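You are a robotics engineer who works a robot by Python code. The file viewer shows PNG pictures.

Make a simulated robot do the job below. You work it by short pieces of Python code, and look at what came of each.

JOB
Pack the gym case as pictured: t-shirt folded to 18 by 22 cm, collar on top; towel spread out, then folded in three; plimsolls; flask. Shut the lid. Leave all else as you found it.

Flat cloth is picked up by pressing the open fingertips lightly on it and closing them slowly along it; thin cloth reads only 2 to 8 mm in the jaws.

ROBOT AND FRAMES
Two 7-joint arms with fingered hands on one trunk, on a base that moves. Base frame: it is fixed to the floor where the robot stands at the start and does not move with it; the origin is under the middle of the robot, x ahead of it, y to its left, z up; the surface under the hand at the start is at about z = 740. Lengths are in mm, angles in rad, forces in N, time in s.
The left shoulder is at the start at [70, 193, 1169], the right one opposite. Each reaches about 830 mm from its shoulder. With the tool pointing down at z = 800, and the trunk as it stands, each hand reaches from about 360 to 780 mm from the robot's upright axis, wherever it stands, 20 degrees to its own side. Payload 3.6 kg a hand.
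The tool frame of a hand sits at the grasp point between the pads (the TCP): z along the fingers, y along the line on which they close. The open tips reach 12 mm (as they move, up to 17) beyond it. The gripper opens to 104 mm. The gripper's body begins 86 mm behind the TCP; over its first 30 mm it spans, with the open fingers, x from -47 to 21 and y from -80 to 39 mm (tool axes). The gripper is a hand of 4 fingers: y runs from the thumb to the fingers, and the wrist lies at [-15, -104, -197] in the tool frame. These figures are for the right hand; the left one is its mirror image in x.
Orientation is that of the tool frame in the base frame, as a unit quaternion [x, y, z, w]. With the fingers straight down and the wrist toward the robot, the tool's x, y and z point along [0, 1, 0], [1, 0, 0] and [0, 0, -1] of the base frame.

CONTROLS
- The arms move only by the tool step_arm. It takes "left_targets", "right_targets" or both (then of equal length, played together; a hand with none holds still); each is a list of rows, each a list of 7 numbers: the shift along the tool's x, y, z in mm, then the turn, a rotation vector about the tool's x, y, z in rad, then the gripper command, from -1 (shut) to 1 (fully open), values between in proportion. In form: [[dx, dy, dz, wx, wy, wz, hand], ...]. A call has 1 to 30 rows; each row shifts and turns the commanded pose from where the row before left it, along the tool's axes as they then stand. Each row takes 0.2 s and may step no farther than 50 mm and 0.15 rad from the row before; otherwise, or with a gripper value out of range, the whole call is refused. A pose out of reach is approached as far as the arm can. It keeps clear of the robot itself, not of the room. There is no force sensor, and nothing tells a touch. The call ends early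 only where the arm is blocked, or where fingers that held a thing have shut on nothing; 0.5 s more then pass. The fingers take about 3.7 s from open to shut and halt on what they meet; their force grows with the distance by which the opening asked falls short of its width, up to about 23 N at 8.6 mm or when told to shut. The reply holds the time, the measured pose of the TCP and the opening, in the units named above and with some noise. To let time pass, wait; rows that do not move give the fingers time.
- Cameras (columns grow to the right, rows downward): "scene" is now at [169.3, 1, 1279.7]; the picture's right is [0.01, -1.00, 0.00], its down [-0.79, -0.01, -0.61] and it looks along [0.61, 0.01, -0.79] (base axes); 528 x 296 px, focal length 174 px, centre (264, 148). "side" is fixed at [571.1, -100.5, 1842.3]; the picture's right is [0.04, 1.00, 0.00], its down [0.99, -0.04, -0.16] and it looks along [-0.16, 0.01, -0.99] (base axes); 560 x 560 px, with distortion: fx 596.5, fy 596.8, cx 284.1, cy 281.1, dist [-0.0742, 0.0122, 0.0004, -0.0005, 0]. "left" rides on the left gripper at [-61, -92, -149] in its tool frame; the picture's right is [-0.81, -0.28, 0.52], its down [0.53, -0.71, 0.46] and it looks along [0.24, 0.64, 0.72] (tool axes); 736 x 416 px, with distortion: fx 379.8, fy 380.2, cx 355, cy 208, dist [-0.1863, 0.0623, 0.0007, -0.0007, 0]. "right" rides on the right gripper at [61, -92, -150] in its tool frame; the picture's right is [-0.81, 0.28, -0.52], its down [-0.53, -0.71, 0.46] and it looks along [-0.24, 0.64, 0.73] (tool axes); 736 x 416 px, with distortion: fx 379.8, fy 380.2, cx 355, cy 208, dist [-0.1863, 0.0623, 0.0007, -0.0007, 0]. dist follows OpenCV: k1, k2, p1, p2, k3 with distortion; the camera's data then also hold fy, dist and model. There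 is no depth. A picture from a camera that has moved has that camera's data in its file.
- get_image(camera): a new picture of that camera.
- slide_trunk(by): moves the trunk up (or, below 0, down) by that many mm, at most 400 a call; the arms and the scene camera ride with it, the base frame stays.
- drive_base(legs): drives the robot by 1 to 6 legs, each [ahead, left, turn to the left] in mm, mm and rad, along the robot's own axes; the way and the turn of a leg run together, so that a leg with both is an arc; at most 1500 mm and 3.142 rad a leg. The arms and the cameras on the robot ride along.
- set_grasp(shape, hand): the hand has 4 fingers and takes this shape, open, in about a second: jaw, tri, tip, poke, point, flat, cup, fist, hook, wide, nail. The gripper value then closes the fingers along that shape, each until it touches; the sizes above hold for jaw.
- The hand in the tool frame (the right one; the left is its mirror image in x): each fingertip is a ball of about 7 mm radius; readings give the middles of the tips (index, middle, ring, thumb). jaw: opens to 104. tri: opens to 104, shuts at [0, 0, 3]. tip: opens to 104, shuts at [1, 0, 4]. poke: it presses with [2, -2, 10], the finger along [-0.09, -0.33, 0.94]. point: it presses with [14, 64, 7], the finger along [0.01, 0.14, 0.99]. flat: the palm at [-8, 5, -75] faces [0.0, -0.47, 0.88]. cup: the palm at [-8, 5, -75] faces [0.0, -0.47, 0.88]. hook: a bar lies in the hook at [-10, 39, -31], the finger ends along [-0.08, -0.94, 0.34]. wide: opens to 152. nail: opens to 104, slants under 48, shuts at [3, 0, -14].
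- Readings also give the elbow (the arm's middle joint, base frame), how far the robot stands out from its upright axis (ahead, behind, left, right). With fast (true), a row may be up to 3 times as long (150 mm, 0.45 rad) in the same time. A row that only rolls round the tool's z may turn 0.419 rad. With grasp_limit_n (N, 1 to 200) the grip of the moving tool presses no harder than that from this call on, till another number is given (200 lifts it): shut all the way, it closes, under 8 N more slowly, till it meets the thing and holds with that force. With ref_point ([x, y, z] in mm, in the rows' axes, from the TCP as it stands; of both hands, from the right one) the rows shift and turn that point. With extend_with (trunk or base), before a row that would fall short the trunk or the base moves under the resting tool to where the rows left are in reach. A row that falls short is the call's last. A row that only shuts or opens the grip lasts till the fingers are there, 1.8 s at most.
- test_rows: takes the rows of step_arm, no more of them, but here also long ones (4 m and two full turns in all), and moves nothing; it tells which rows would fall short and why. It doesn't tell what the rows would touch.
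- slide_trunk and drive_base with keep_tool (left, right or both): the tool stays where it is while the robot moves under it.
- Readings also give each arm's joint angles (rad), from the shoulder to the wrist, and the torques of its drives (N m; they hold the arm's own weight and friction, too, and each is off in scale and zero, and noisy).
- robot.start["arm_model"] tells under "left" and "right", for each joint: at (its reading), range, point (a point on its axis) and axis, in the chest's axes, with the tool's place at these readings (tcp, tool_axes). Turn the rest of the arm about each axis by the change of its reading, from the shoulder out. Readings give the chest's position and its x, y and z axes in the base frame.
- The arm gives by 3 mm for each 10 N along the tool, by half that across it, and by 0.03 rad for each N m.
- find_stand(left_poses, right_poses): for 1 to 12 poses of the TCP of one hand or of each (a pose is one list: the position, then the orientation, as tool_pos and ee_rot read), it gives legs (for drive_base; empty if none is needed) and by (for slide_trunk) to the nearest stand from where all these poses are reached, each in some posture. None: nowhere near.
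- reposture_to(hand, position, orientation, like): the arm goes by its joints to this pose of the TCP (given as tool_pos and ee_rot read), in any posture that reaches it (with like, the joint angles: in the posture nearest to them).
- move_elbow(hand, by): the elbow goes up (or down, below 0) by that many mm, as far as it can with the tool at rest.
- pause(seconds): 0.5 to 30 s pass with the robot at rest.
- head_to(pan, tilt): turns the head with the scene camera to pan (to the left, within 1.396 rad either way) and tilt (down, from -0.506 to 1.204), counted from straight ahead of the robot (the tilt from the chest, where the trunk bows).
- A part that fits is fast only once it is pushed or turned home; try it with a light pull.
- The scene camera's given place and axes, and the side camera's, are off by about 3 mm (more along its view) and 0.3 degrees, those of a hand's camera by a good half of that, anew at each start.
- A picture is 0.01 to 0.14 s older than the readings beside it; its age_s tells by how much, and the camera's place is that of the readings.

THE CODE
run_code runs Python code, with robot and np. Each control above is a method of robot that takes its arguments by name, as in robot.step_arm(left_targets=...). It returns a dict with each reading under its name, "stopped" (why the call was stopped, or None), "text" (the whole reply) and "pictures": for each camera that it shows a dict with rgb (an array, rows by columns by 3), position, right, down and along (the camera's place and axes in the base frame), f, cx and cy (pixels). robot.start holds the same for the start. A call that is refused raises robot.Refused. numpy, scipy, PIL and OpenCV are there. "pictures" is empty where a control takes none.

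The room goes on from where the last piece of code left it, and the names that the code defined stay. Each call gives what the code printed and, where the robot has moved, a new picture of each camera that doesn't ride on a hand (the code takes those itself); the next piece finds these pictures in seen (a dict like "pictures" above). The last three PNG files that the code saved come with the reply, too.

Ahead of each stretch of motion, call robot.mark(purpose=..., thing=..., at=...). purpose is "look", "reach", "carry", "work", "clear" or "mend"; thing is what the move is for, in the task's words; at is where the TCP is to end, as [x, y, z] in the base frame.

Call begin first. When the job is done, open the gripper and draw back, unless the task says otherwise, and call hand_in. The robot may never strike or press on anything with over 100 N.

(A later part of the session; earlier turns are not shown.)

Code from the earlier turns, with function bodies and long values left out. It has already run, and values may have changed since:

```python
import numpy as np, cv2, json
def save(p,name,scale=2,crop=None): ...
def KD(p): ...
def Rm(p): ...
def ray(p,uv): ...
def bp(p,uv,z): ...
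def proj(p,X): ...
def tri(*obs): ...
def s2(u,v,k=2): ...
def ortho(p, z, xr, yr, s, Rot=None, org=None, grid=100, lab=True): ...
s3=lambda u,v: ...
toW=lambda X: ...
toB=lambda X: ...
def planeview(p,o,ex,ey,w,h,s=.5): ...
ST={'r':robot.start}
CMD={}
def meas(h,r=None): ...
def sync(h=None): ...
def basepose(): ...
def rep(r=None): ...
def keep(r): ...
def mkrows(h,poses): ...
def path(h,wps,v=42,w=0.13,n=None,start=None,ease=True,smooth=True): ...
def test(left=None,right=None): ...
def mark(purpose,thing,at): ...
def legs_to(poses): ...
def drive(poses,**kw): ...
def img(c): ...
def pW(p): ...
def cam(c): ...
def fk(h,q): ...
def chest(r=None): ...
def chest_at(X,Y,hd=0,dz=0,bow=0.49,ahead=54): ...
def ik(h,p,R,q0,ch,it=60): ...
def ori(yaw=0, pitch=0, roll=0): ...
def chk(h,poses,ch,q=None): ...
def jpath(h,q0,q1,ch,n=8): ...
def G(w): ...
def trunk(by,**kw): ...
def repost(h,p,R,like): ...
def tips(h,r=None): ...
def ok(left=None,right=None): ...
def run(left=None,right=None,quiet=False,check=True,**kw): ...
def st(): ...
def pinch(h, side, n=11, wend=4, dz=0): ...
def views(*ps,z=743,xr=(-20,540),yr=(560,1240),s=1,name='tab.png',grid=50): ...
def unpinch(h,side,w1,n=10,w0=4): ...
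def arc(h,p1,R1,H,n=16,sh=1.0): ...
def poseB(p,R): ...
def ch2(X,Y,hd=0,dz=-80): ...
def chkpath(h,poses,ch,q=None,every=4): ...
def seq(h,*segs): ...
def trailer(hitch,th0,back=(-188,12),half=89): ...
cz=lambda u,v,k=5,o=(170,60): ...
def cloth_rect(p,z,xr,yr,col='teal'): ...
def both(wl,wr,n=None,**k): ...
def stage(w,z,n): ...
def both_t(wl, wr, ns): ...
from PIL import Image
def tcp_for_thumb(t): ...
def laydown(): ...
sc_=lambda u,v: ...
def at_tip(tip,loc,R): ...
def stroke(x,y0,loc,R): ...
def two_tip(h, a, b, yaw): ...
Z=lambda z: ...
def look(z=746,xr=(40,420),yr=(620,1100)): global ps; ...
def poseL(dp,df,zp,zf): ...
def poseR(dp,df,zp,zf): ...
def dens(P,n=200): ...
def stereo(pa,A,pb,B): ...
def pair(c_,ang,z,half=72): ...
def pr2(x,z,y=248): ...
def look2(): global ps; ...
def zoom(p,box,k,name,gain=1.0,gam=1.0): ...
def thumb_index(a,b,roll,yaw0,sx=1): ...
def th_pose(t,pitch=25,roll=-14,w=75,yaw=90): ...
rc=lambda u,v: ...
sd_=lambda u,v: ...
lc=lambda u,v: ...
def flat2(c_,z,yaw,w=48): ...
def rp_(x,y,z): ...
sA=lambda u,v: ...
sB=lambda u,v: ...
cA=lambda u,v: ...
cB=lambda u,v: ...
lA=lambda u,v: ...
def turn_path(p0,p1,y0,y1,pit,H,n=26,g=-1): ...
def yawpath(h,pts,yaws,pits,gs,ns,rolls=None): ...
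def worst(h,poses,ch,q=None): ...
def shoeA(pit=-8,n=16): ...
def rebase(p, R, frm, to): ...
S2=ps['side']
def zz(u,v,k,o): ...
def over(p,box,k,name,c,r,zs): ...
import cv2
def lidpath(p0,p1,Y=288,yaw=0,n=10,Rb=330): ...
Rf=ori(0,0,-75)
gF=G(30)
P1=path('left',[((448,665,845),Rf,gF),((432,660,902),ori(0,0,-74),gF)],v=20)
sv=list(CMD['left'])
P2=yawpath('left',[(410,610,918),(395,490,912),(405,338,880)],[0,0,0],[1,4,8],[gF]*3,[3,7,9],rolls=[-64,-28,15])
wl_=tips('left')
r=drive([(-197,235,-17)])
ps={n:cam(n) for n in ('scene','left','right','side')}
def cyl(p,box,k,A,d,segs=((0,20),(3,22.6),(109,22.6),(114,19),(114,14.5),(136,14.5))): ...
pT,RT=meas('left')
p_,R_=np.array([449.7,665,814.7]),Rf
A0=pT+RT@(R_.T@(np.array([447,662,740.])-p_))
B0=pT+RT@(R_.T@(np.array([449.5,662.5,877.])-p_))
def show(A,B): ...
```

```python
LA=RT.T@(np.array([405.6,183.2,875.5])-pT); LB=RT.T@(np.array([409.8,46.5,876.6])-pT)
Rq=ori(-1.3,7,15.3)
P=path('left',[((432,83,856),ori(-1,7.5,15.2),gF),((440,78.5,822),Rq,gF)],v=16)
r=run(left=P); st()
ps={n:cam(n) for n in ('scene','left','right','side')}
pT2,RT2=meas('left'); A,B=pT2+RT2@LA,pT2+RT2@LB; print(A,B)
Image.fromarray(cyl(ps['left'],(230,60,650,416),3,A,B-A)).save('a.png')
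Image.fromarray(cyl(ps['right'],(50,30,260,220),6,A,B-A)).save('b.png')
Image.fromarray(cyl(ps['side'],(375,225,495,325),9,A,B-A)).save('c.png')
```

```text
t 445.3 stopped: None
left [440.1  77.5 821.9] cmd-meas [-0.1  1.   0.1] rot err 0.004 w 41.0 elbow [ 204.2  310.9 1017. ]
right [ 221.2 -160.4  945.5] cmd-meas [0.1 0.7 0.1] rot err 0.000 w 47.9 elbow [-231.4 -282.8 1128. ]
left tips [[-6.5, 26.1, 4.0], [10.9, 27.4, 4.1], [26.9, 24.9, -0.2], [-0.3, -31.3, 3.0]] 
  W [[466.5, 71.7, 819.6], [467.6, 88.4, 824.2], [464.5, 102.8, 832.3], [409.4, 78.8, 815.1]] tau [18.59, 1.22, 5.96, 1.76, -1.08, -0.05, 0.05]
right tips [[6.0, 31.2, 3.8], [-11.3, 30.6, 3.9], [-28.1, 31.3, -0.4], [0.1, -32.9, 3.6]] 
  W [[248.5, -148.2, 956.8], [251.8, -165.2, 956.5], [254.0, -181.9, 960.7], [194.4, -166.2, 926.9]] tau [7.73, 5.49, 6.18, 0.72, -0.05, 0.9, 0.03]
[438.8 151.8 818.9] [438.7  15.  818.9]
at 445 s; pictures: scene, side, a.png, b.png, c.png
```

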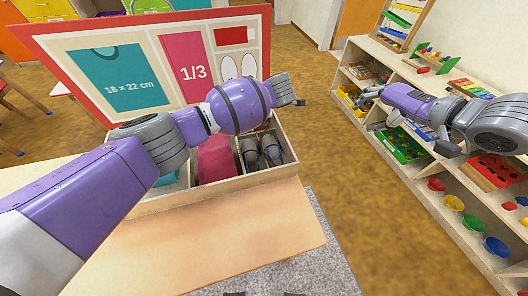

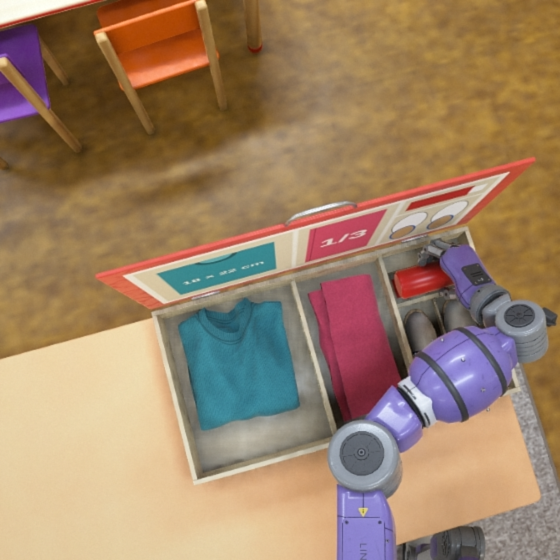

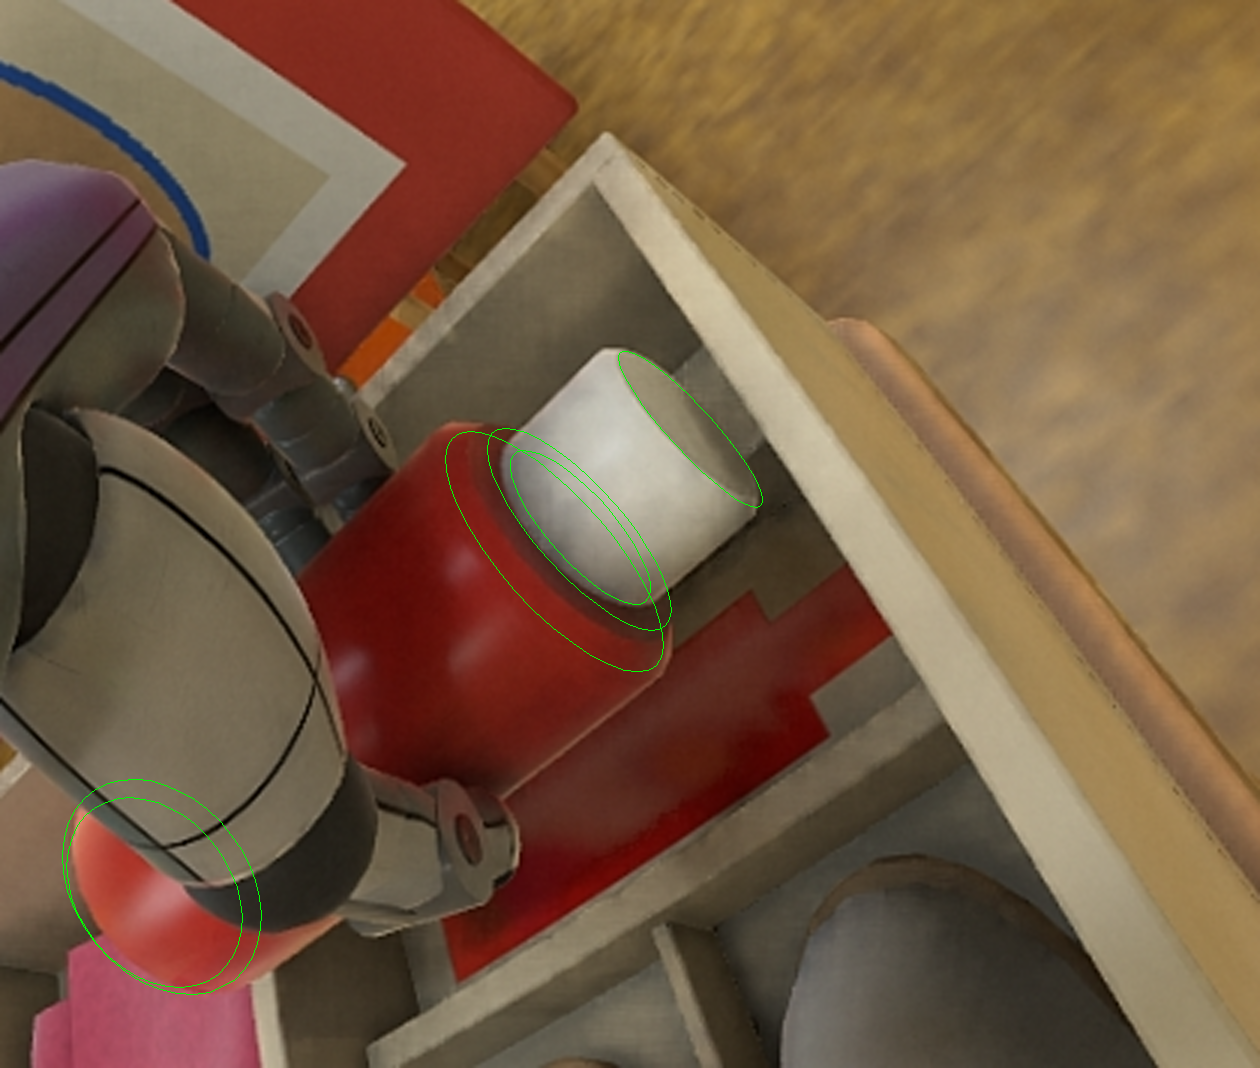

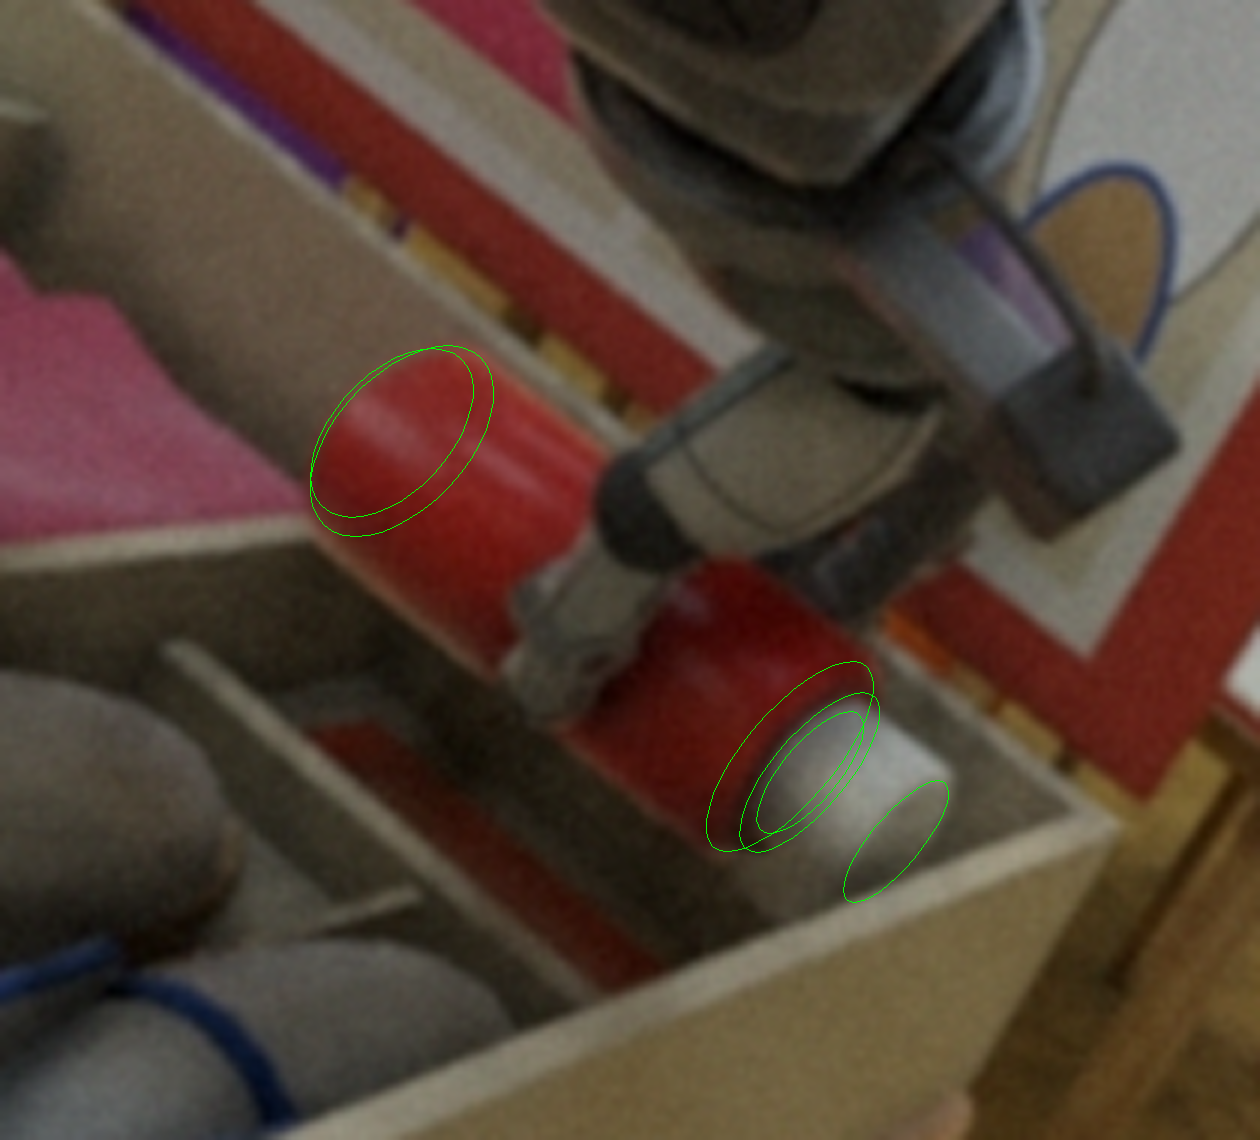

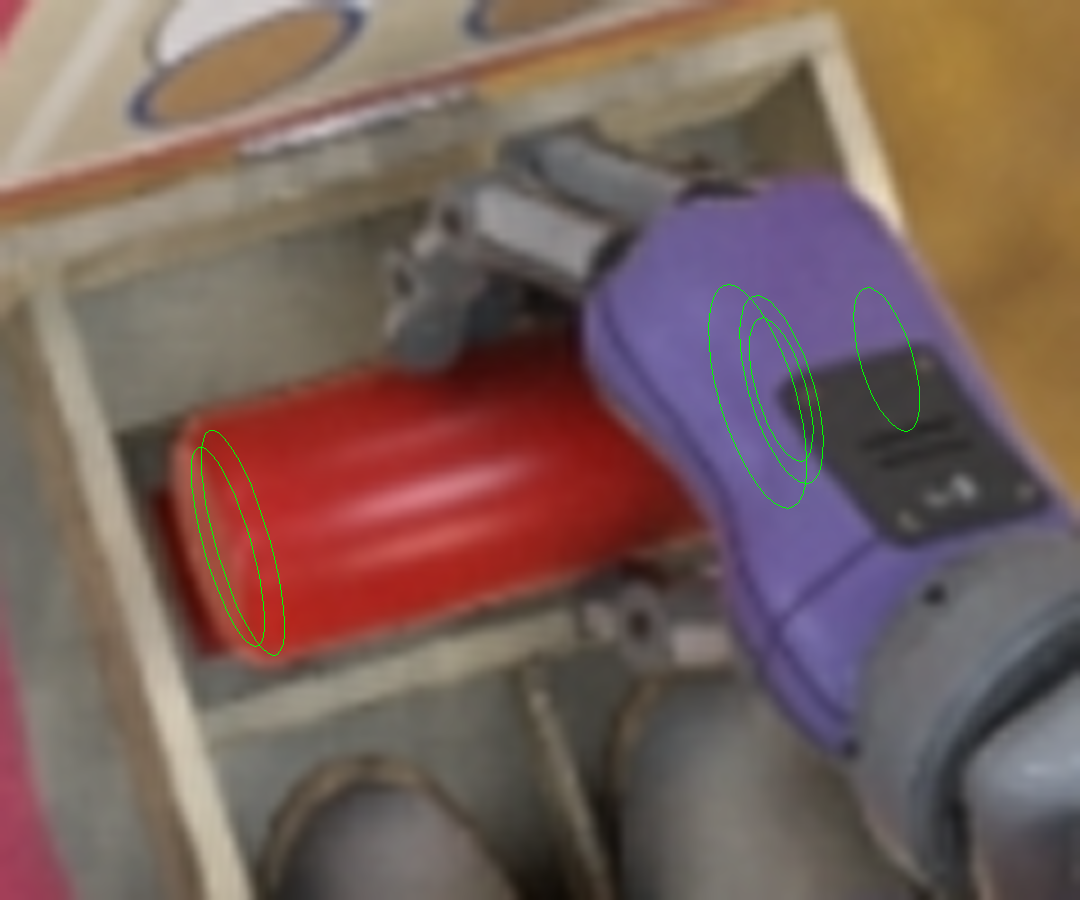

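```python
P=path('left',[((440.3,78.5,792),Rq,gF)],n=3)+[(np.array((440.3,78.5,z)),Rq,gF) for z in (786,782,781.5)]
r=run(left=P); st()
ps={n:cam(n) for n in ('scene','left','right','side')}
pT2,RT2=meas('left'); A,B=pT2+RT2@LA,pT2+RT2@LB; print(A,B)
zoom(ps['left'],(230,60,650,416),3,'a.png');zoom(ps['right'],(50,30,260,220),6,'b.png');zoom(ps['side'],(375,225,495,325),9,'c.png')
```

```text
t 446.5 stopped: None
left [440.7  77.5 783.8] cmd-meas [-0.4  1.  -2.3] rot err 0.003 w 41.4 elbow [ 196.5  304.5 1005. ]
right [ 220.9 -160.3  945.3] cmd-meas [0.4 0.6 0.3] rot err 0.000 w 47.9 elbow [-231.4 -282.8 1127. ]
left tips [[-6.5, 26.1, 4.0], [10.7, 27.7, 5.0], [26.7, 26.5, -0.5], [1.2, -30.8, 3.2]] 
  W [[467.1, 71.6, 781.5], [468.7, 88.4, 785.3], [466.6, 102.5, 794.6], [410.5, 80.2, 777.2]] tau [15.22, 1.83, 4.89, 0.6, -0.66, 0.0, 0.1]
right tips [[6.0, 31.2, 3.8], [-11.3, 30.6, 3.9], [-28.1, 31.3, -0.4], [0.1, -32.9, 3.6]] 
  W [[248.3, -148.1, 956.6], [251.5, -165.1, 956.3], [253.7, -181.8, 960.5], [194.1, -166.1, 926.7]] tau [8.4, 5.98, 6.49, 1.0, 0.08, 0.85, 0.07]
[439.4 151.8 780.7] [439.3  15.  780.9]
at 447 s; pictures: scene, side, a.png, b.png, c.png
```

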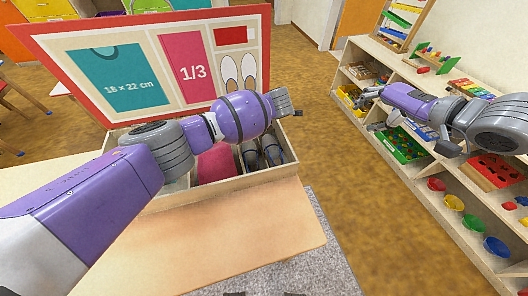

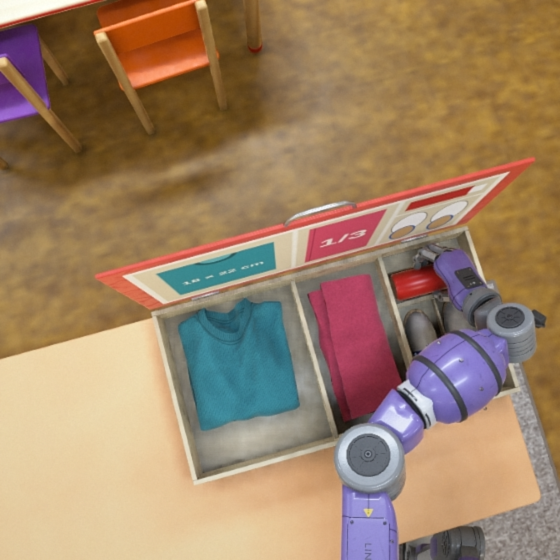

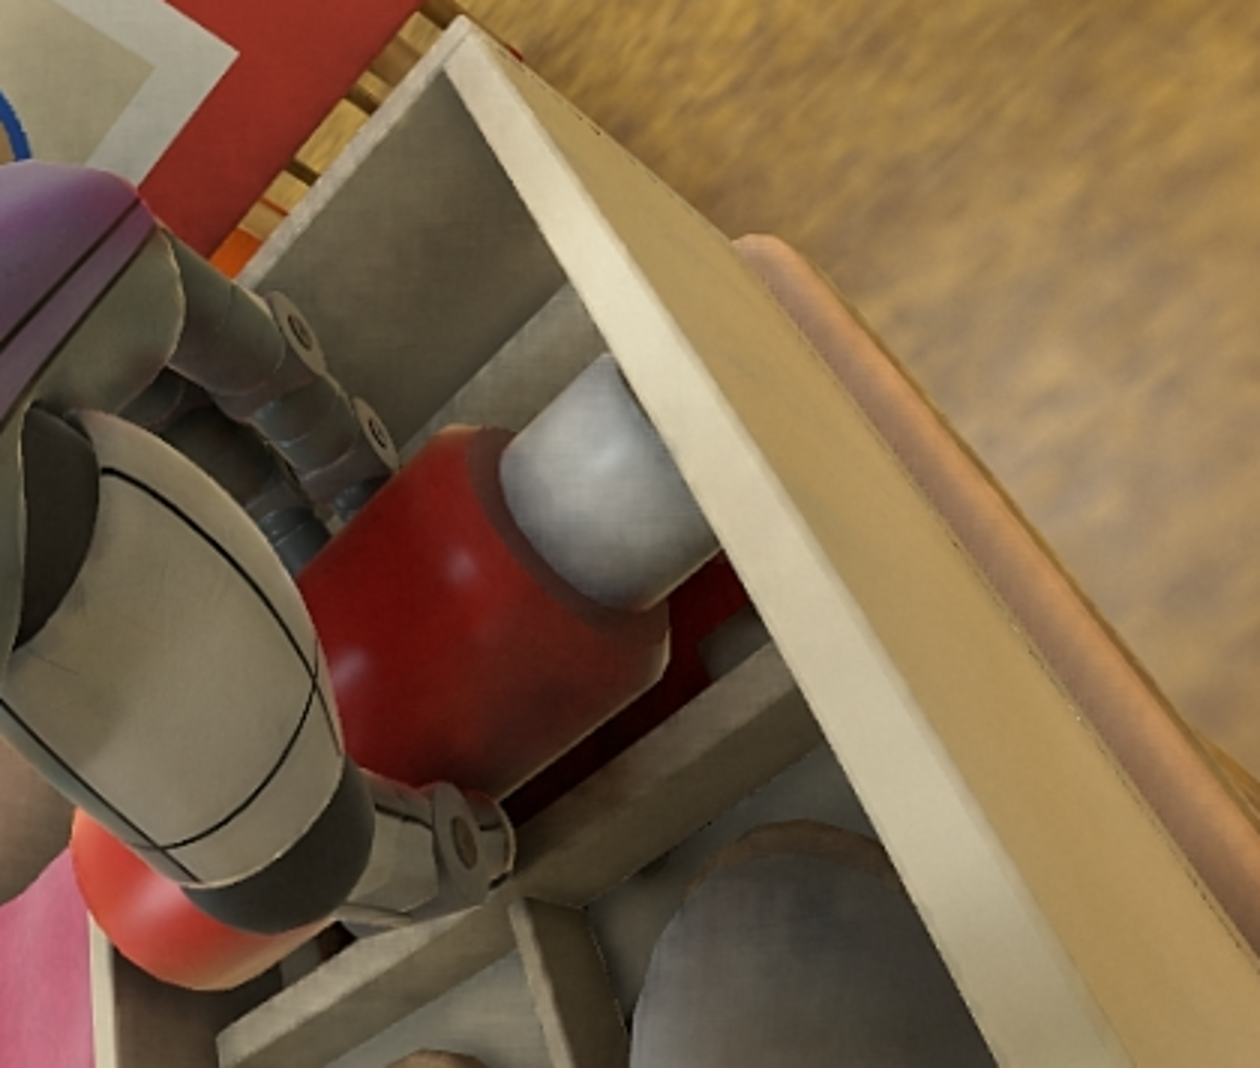

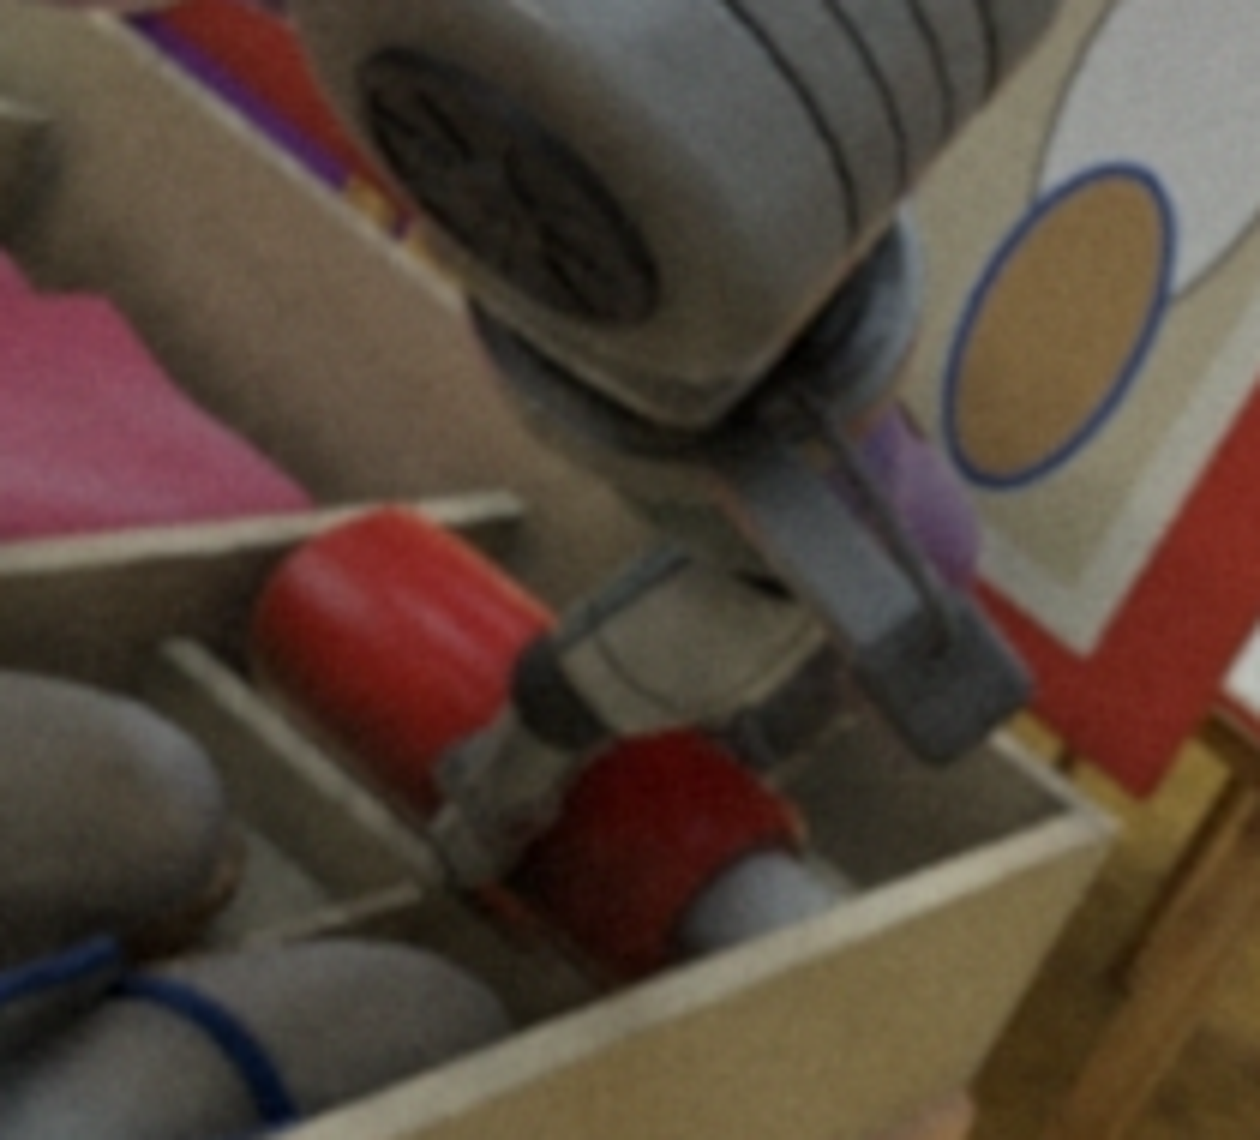

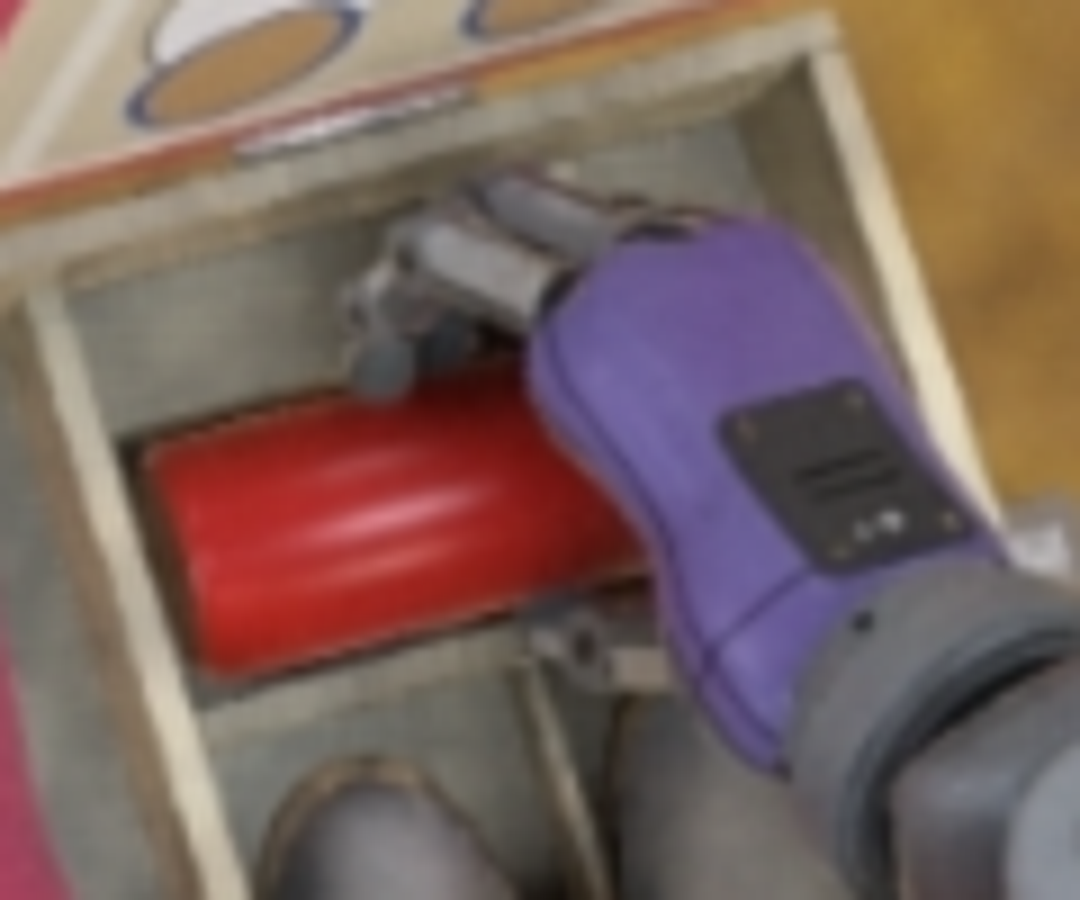

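```python
R3=ori(-1.3,3.5,15.3)
P=[(np.array((440.3,78.5,782.5)),ori(-1.3,5,15.3),gF),(np.array((440,78.5,781.5)),R3,gF)]
r=run(left=P,quiet=True)
mark('clear','flask',(230,720,890))
P=[(np.array((440,78.5,781.5)),R3,G(38)),(np.array((440,78.5,781.5)),R3,G(43)),(np.array((439.5,78.5,782)),R3,G(48)),(np.array((439,78.5,783)),ori(-1.3,4.5,15.3),G(53)),(np.array((439,78.5,784)),ori(-1.3,6,15.3),G(56))]
P+=path('left',[((438,78.5,815),ori(-1.3,8,14),G(56)),((420,95,865),ori(-3,10,10),G(56))],v=22,start=P[-1])
r=run(left=P); st()
ps={n:cam(n) for n in ('scene','left','right','side')}
save(ps['left'],'a.png',2);zoom(ps['right'],(0,30,260,260),5,'b.png');zoom(S2,(270,185,370,240),12,'c.png')
```

```text
t 450.2 stopped: None
left [420.   95.2 865.1] cmd-meas [-0.  -0.2 -0.1] rot err 0.002 w 55.4 elbow [ 215.9  363.7 1021. ]
right [ 221.2 -160.4  945.4] cmd-meas [0.1 0.7 0.2] rot err 0.000 w 47.9 elbow [-231.4 -282.8 1128. ]
left tips [[-5.7, 34.5, 4.2], [11.4, 34.9, 3.4], [27.3, 35.1, 0.4], [0.1, -36.0, 3.1]] 
  W [[454.6, 88.5, 866.0], [455.2, 105.2, 869.8], [455.2, 120.4, 875.5], [385.2, 97.6, 855.9]] tau [17.06, 1.46, 6.6, 1.82, -1.06, 0.06, 0.09]
right tips [[6.0, 31.2, 3.8], [-11.3, 30.6, 3.9], [-28.1, 31.3, -0.4], [0.1, -32.9, 3.6]] 
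  W [[248.5, -148.2, 956.7], [251.8, -165.2, 956.4], [254.0, -181.9, 960.6], [194.4, -166.2, 926.8]] tau [7.76, 5.11, 6.33, 0.79, -0.13, 0.77, 0.1]
at 450 s; pictures: scene, side, a.png, b.png, c.png
```

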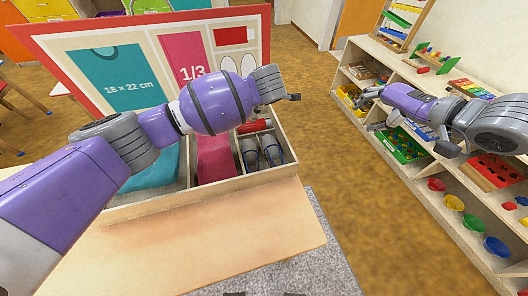

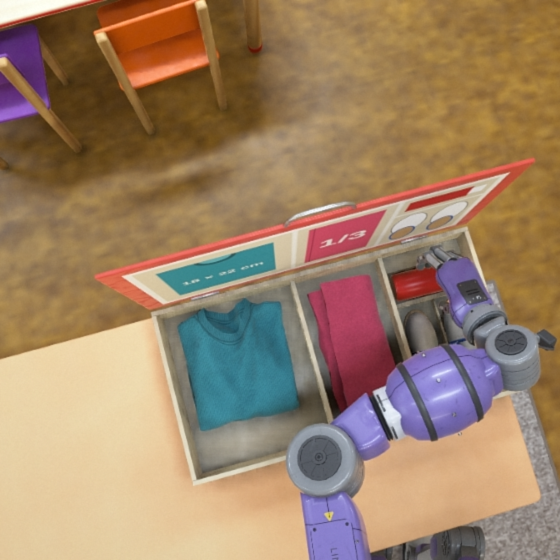

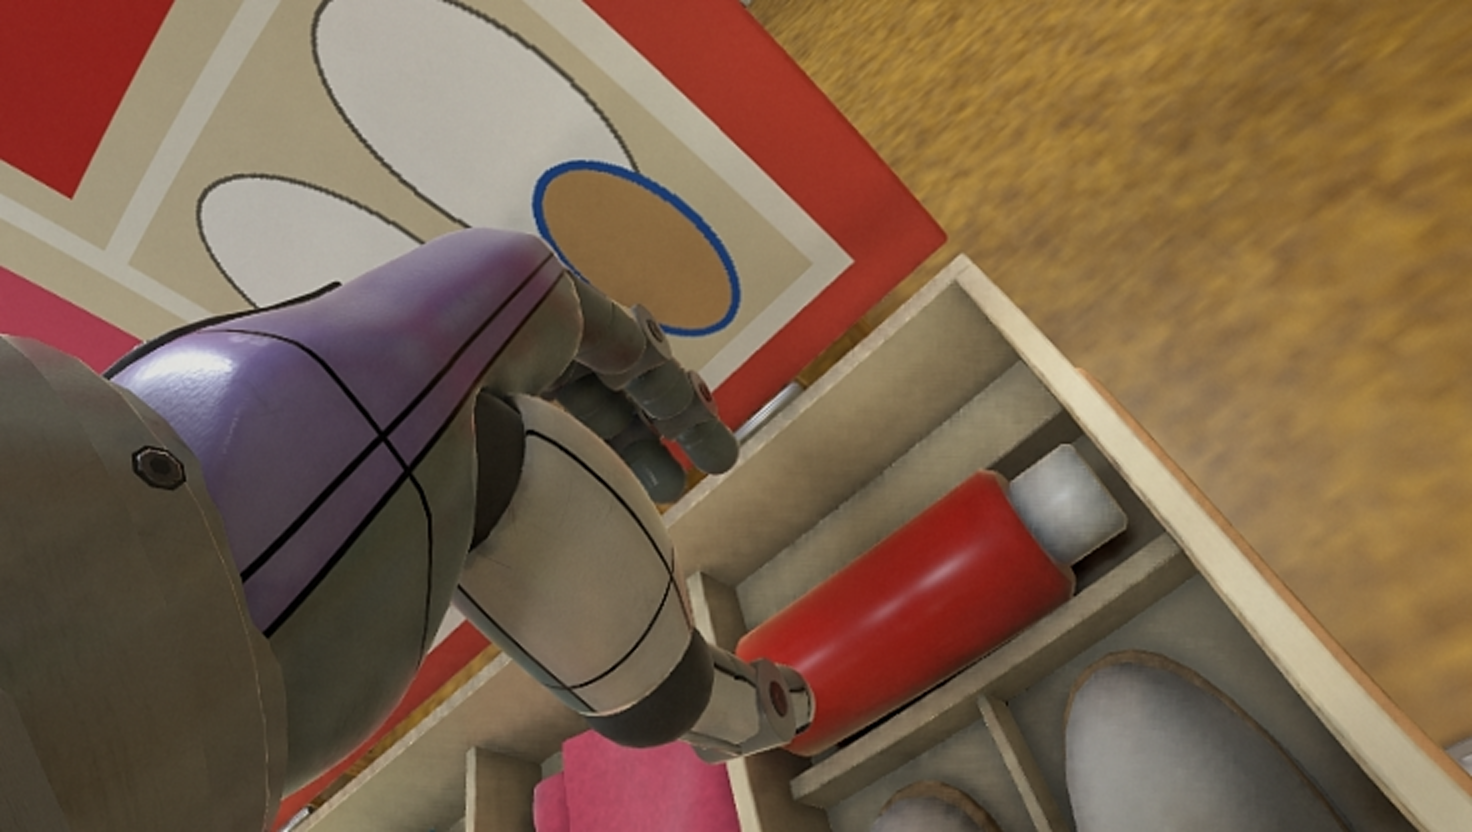

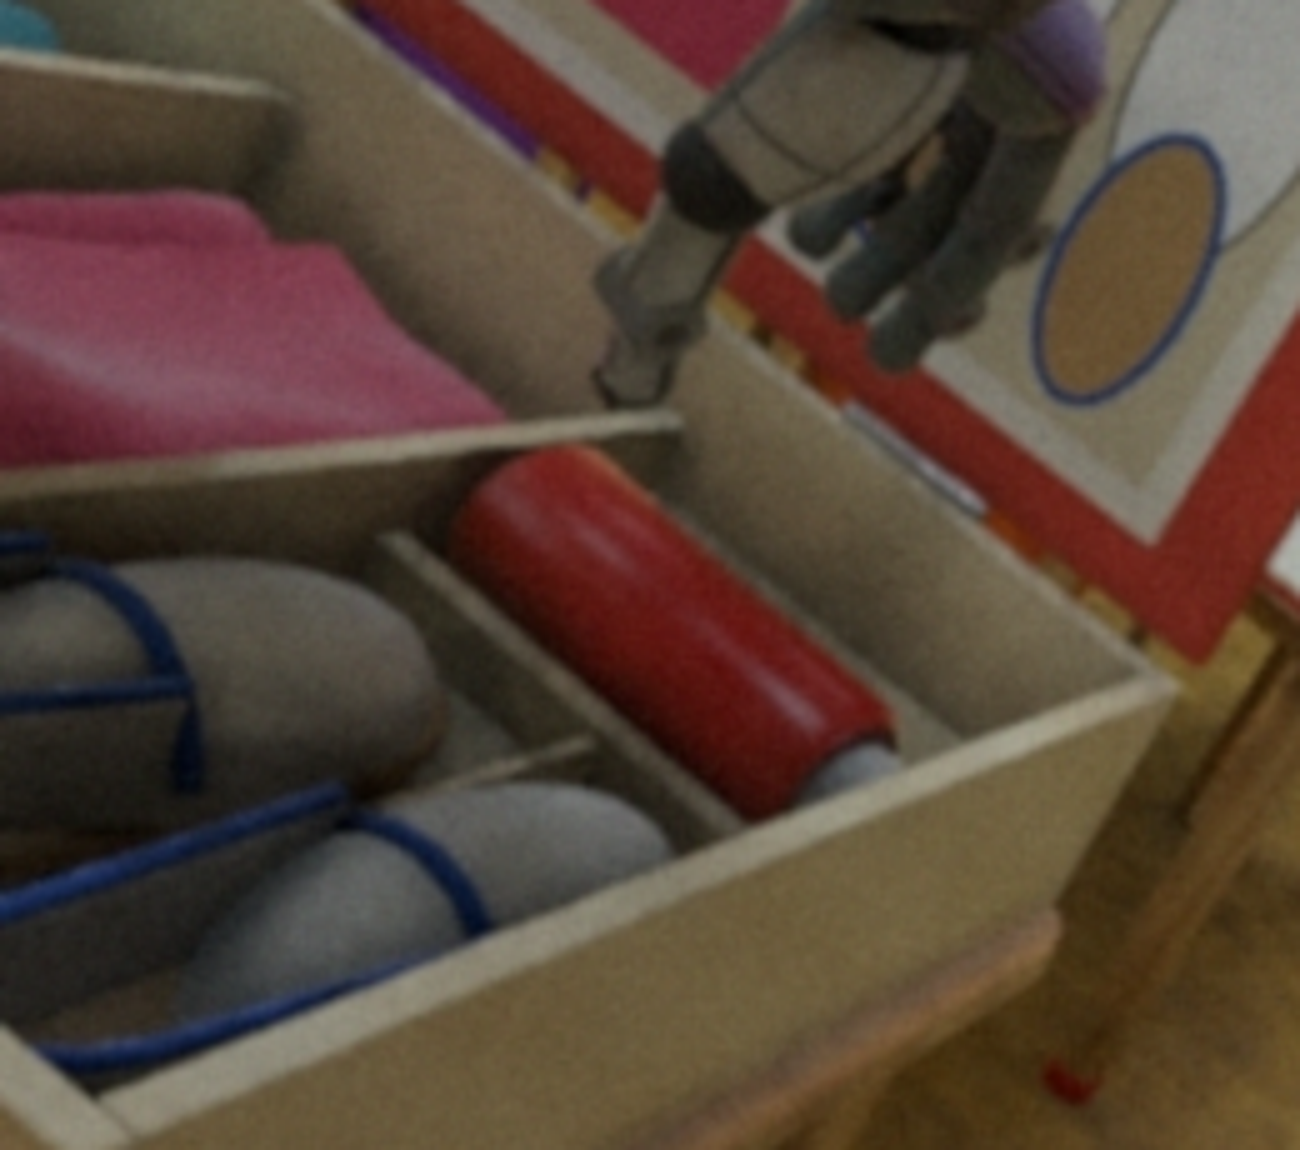

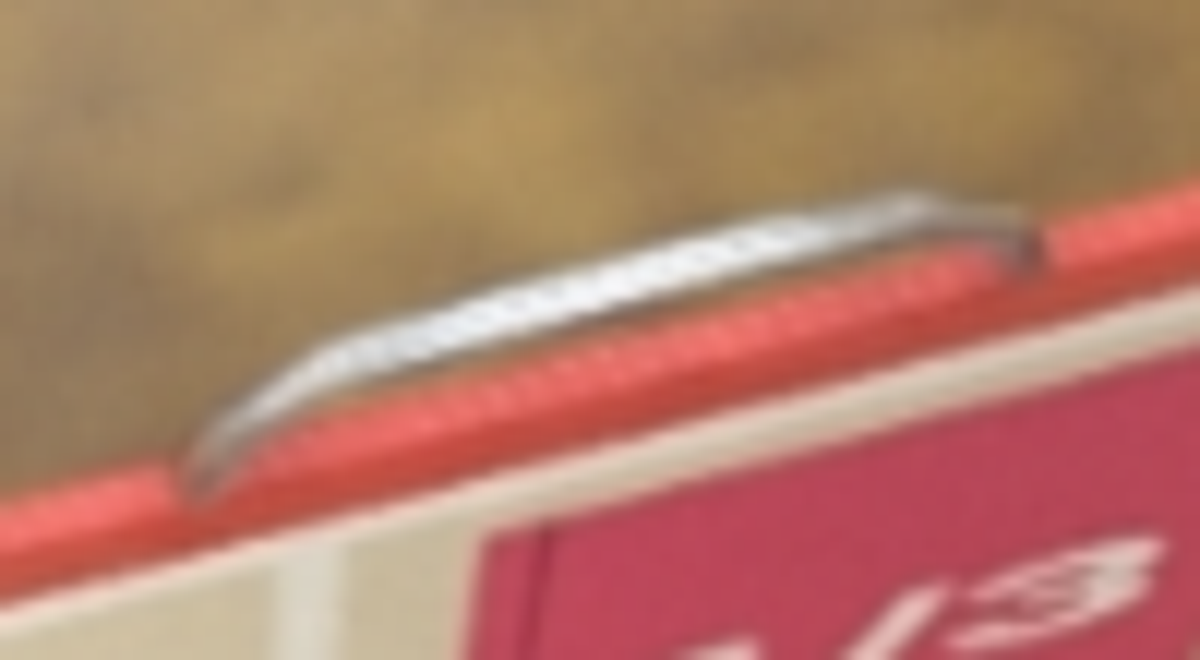

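```python
wl=[((385,220,900),ori(-8,10,0),G(56)),((335,400,925),ori(-12,10,-8),G(56))]
wr=[((255,-90,1010),ori(14,33),G(44)),((320,70,1120),ori(14,38),G(40))]
PP=both_t(wl,wr,[5,7])
chkpath('left',PP['left'],chest(),q=ST['r']['left_joint angles'],every=4)
chkpath('right',PP['right'],chest(),q=ST['r']['right_joint angles'],every=4)
mark('reach','lid',(530,285,1150))
r=run(**PP)
ps={n:cam(n) for n in ('scene','left','right','side')}; PH1=dict(ps)
save(ps['left'],'a.png',2);save(ps['right'],'b.png',2)
```

```text
l 0 [413. 120. 873.] err 0 mg 0.41 j6 [1.78, 0.41, -1.45, 1.64, 0.45, -1.59, 1.39] elb [ 230.  403. 1055.] wr [ 276.  117. 1050.]
   l 4 [385. 220. 900.] err 0 mg 0.44 j4 [1.75, 0.86, -1.38, 2.07, 0.53, -1.43, 1.39] elb [ 198.  539. 1072.] wr [ 251.  254. 1076.]
   l 8 [357. 322. 917.] err 0 mg 0.23 j4 [1.58, 1.29, -1.2, 2.29, 0.65, -1.16, 1.27] elb [ 115.  643. 1098.] wr [ 228.  377. 1092.]
   l 11 [335. 400. 925.] err 0 mg 0.20 j4 [1.42, 1.65, -1.11, 2.32, 0.8, -0.78, 1.15] elb [  32.  691. 1152.] wr [ 210.  470. 1097.]
left worst margin (np.float64(0.19265631902844538), 10, np.int64(4)) max err 0
   r 0 [ 227. -149.  958.] err 0 mg 0.34 j4 [1.46, 1.49, -1.13, 2.17, 0.93, -0.33, 0.53] elb [-227. -284. 1122.] wr [  48. -204. 1079.]
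   r 4 [ 255.  -90. 1010.] err 0 mg 0.26 j4 [1.45, 1.33, -0.96, 2.26, 0.81, -0.54, 0.69] elb [-187. -284. 1099.] wr [  69. -152. 1119.]
   r 8 [ 290.   -8. 1070.] err 0 mg 0.22 j4 [1.59, 1.0, -0.89, 2.3, 0.71, -0.92, 0.8] elb [ -92. -264. 1069.] wr [  99.  -71. 1169.]
   r 11 [ 320.   70. 1120.] err 0 mg 0.28 j4 [1.78, 0.69, -0.96, 2.23, 0.61, -1.16, 0.9] elb [   0. -220. 1081.] wr [ 126.    6. 1211.]
right worst margin (np.float64(0.21570635367704627), 7, np.int64(4)) max err 0
t 453.1 stopped: None
left [334.3 400.1 925.3] cmd-meas [ 0.7 -0.1 -0.3] rot err 0.004 w 55.4 elbow [  31.1  690.8 1156. ]
right [ 320.6   69.7 1120.6] cmd-meas [-0.6  0.3 -0.6] rot err 0.001 w 40.3 elbow [  -8.3 -231.5 1115. ]
at 453 s; pictures: scene, side, a.png, b.png
```

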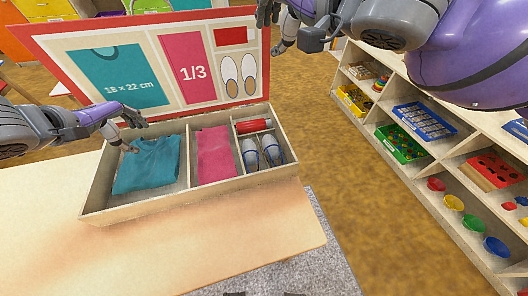

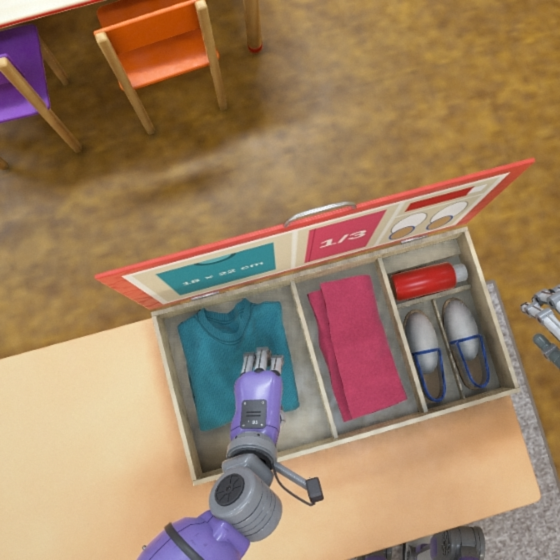

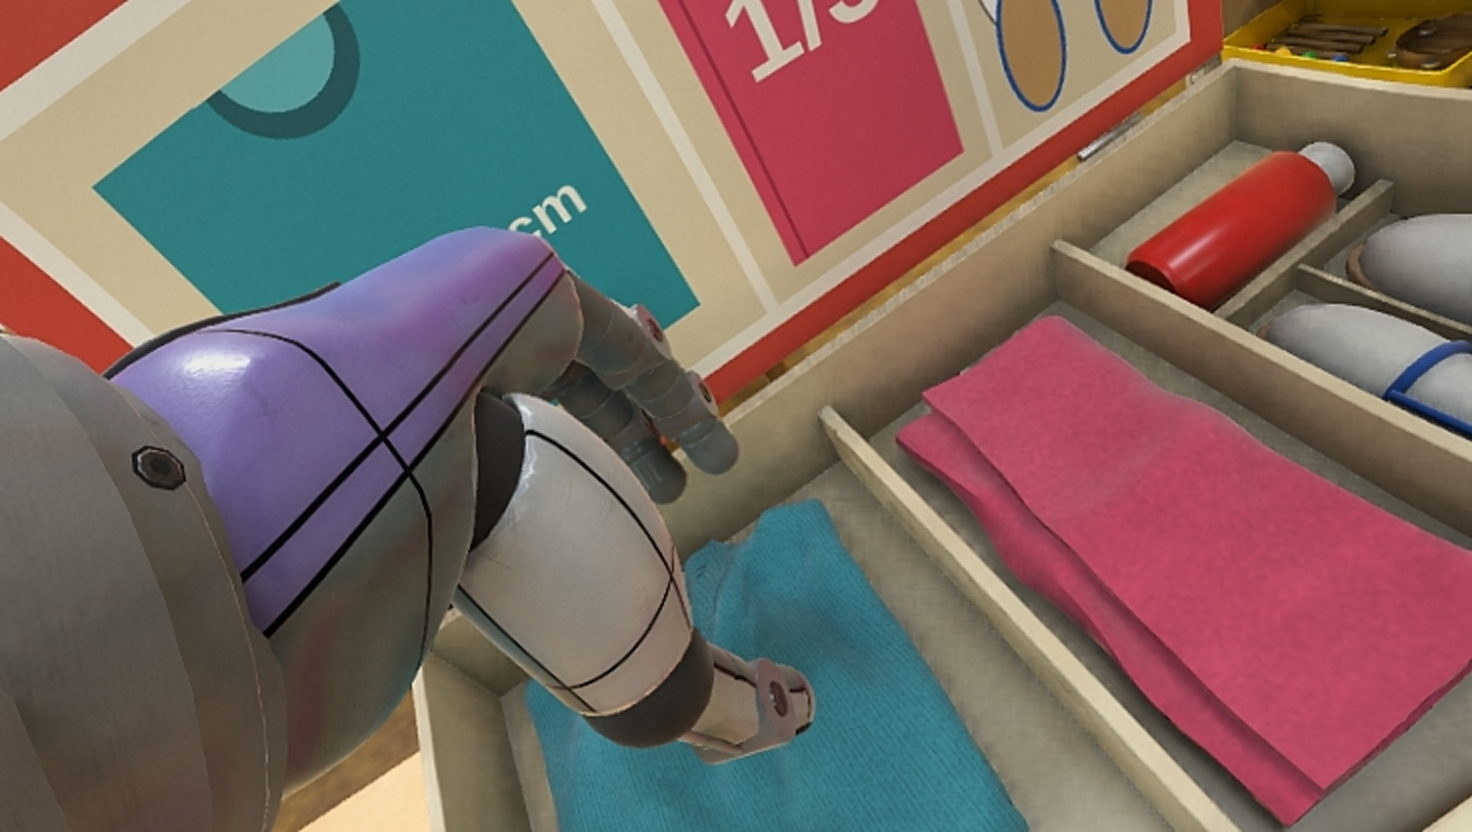

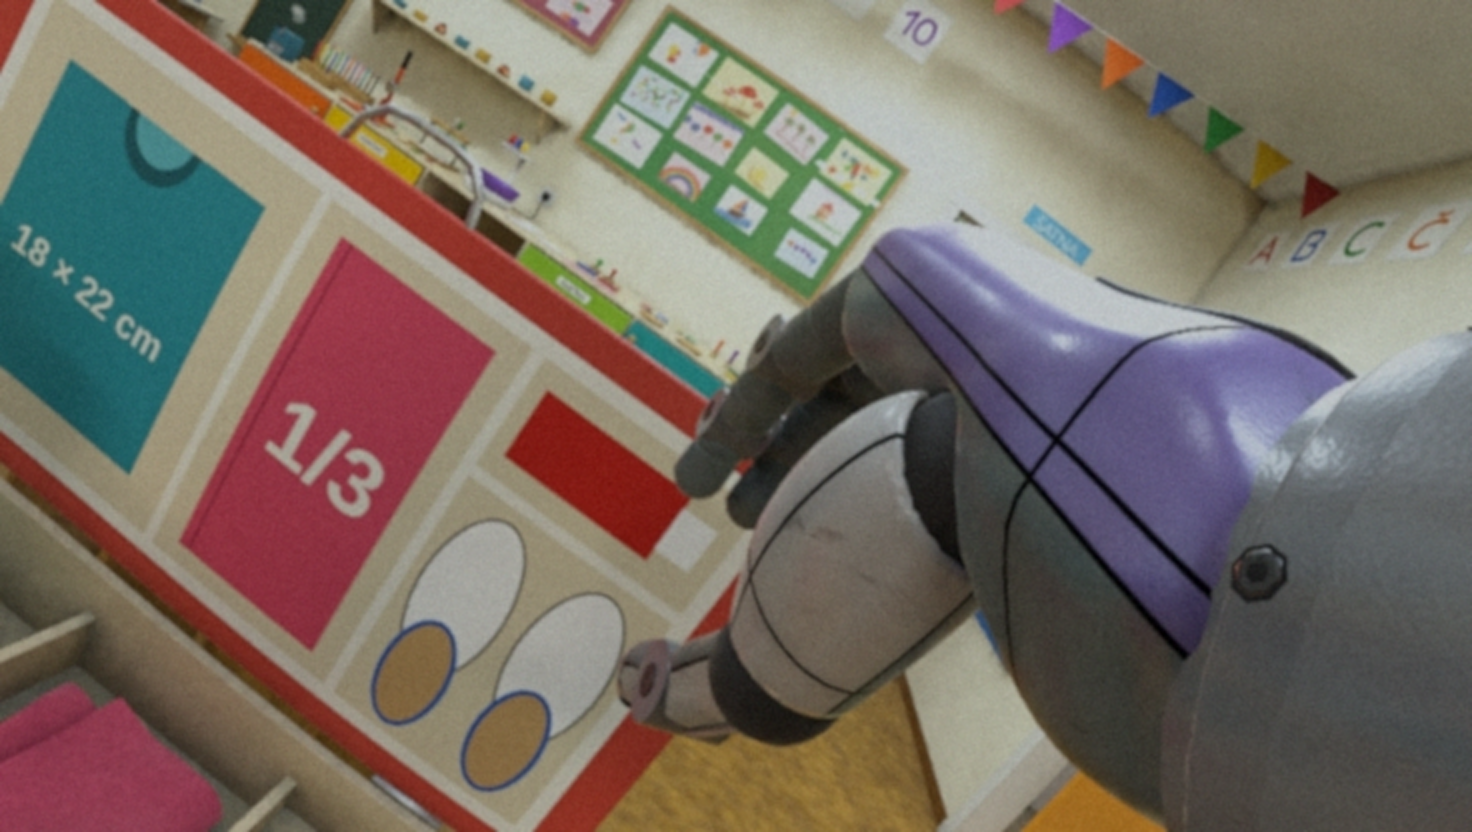

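```python
zoom(ps['right'],(150,30,280,140),10,'a.png'); zoom(ps['left'],(500,10,640,110),9,'b.png'); zoom(ps['side'],(270,185,370,240),12,'c.png')
```

```text
at 453 s; pictures: a.png, b.png, c.png
```

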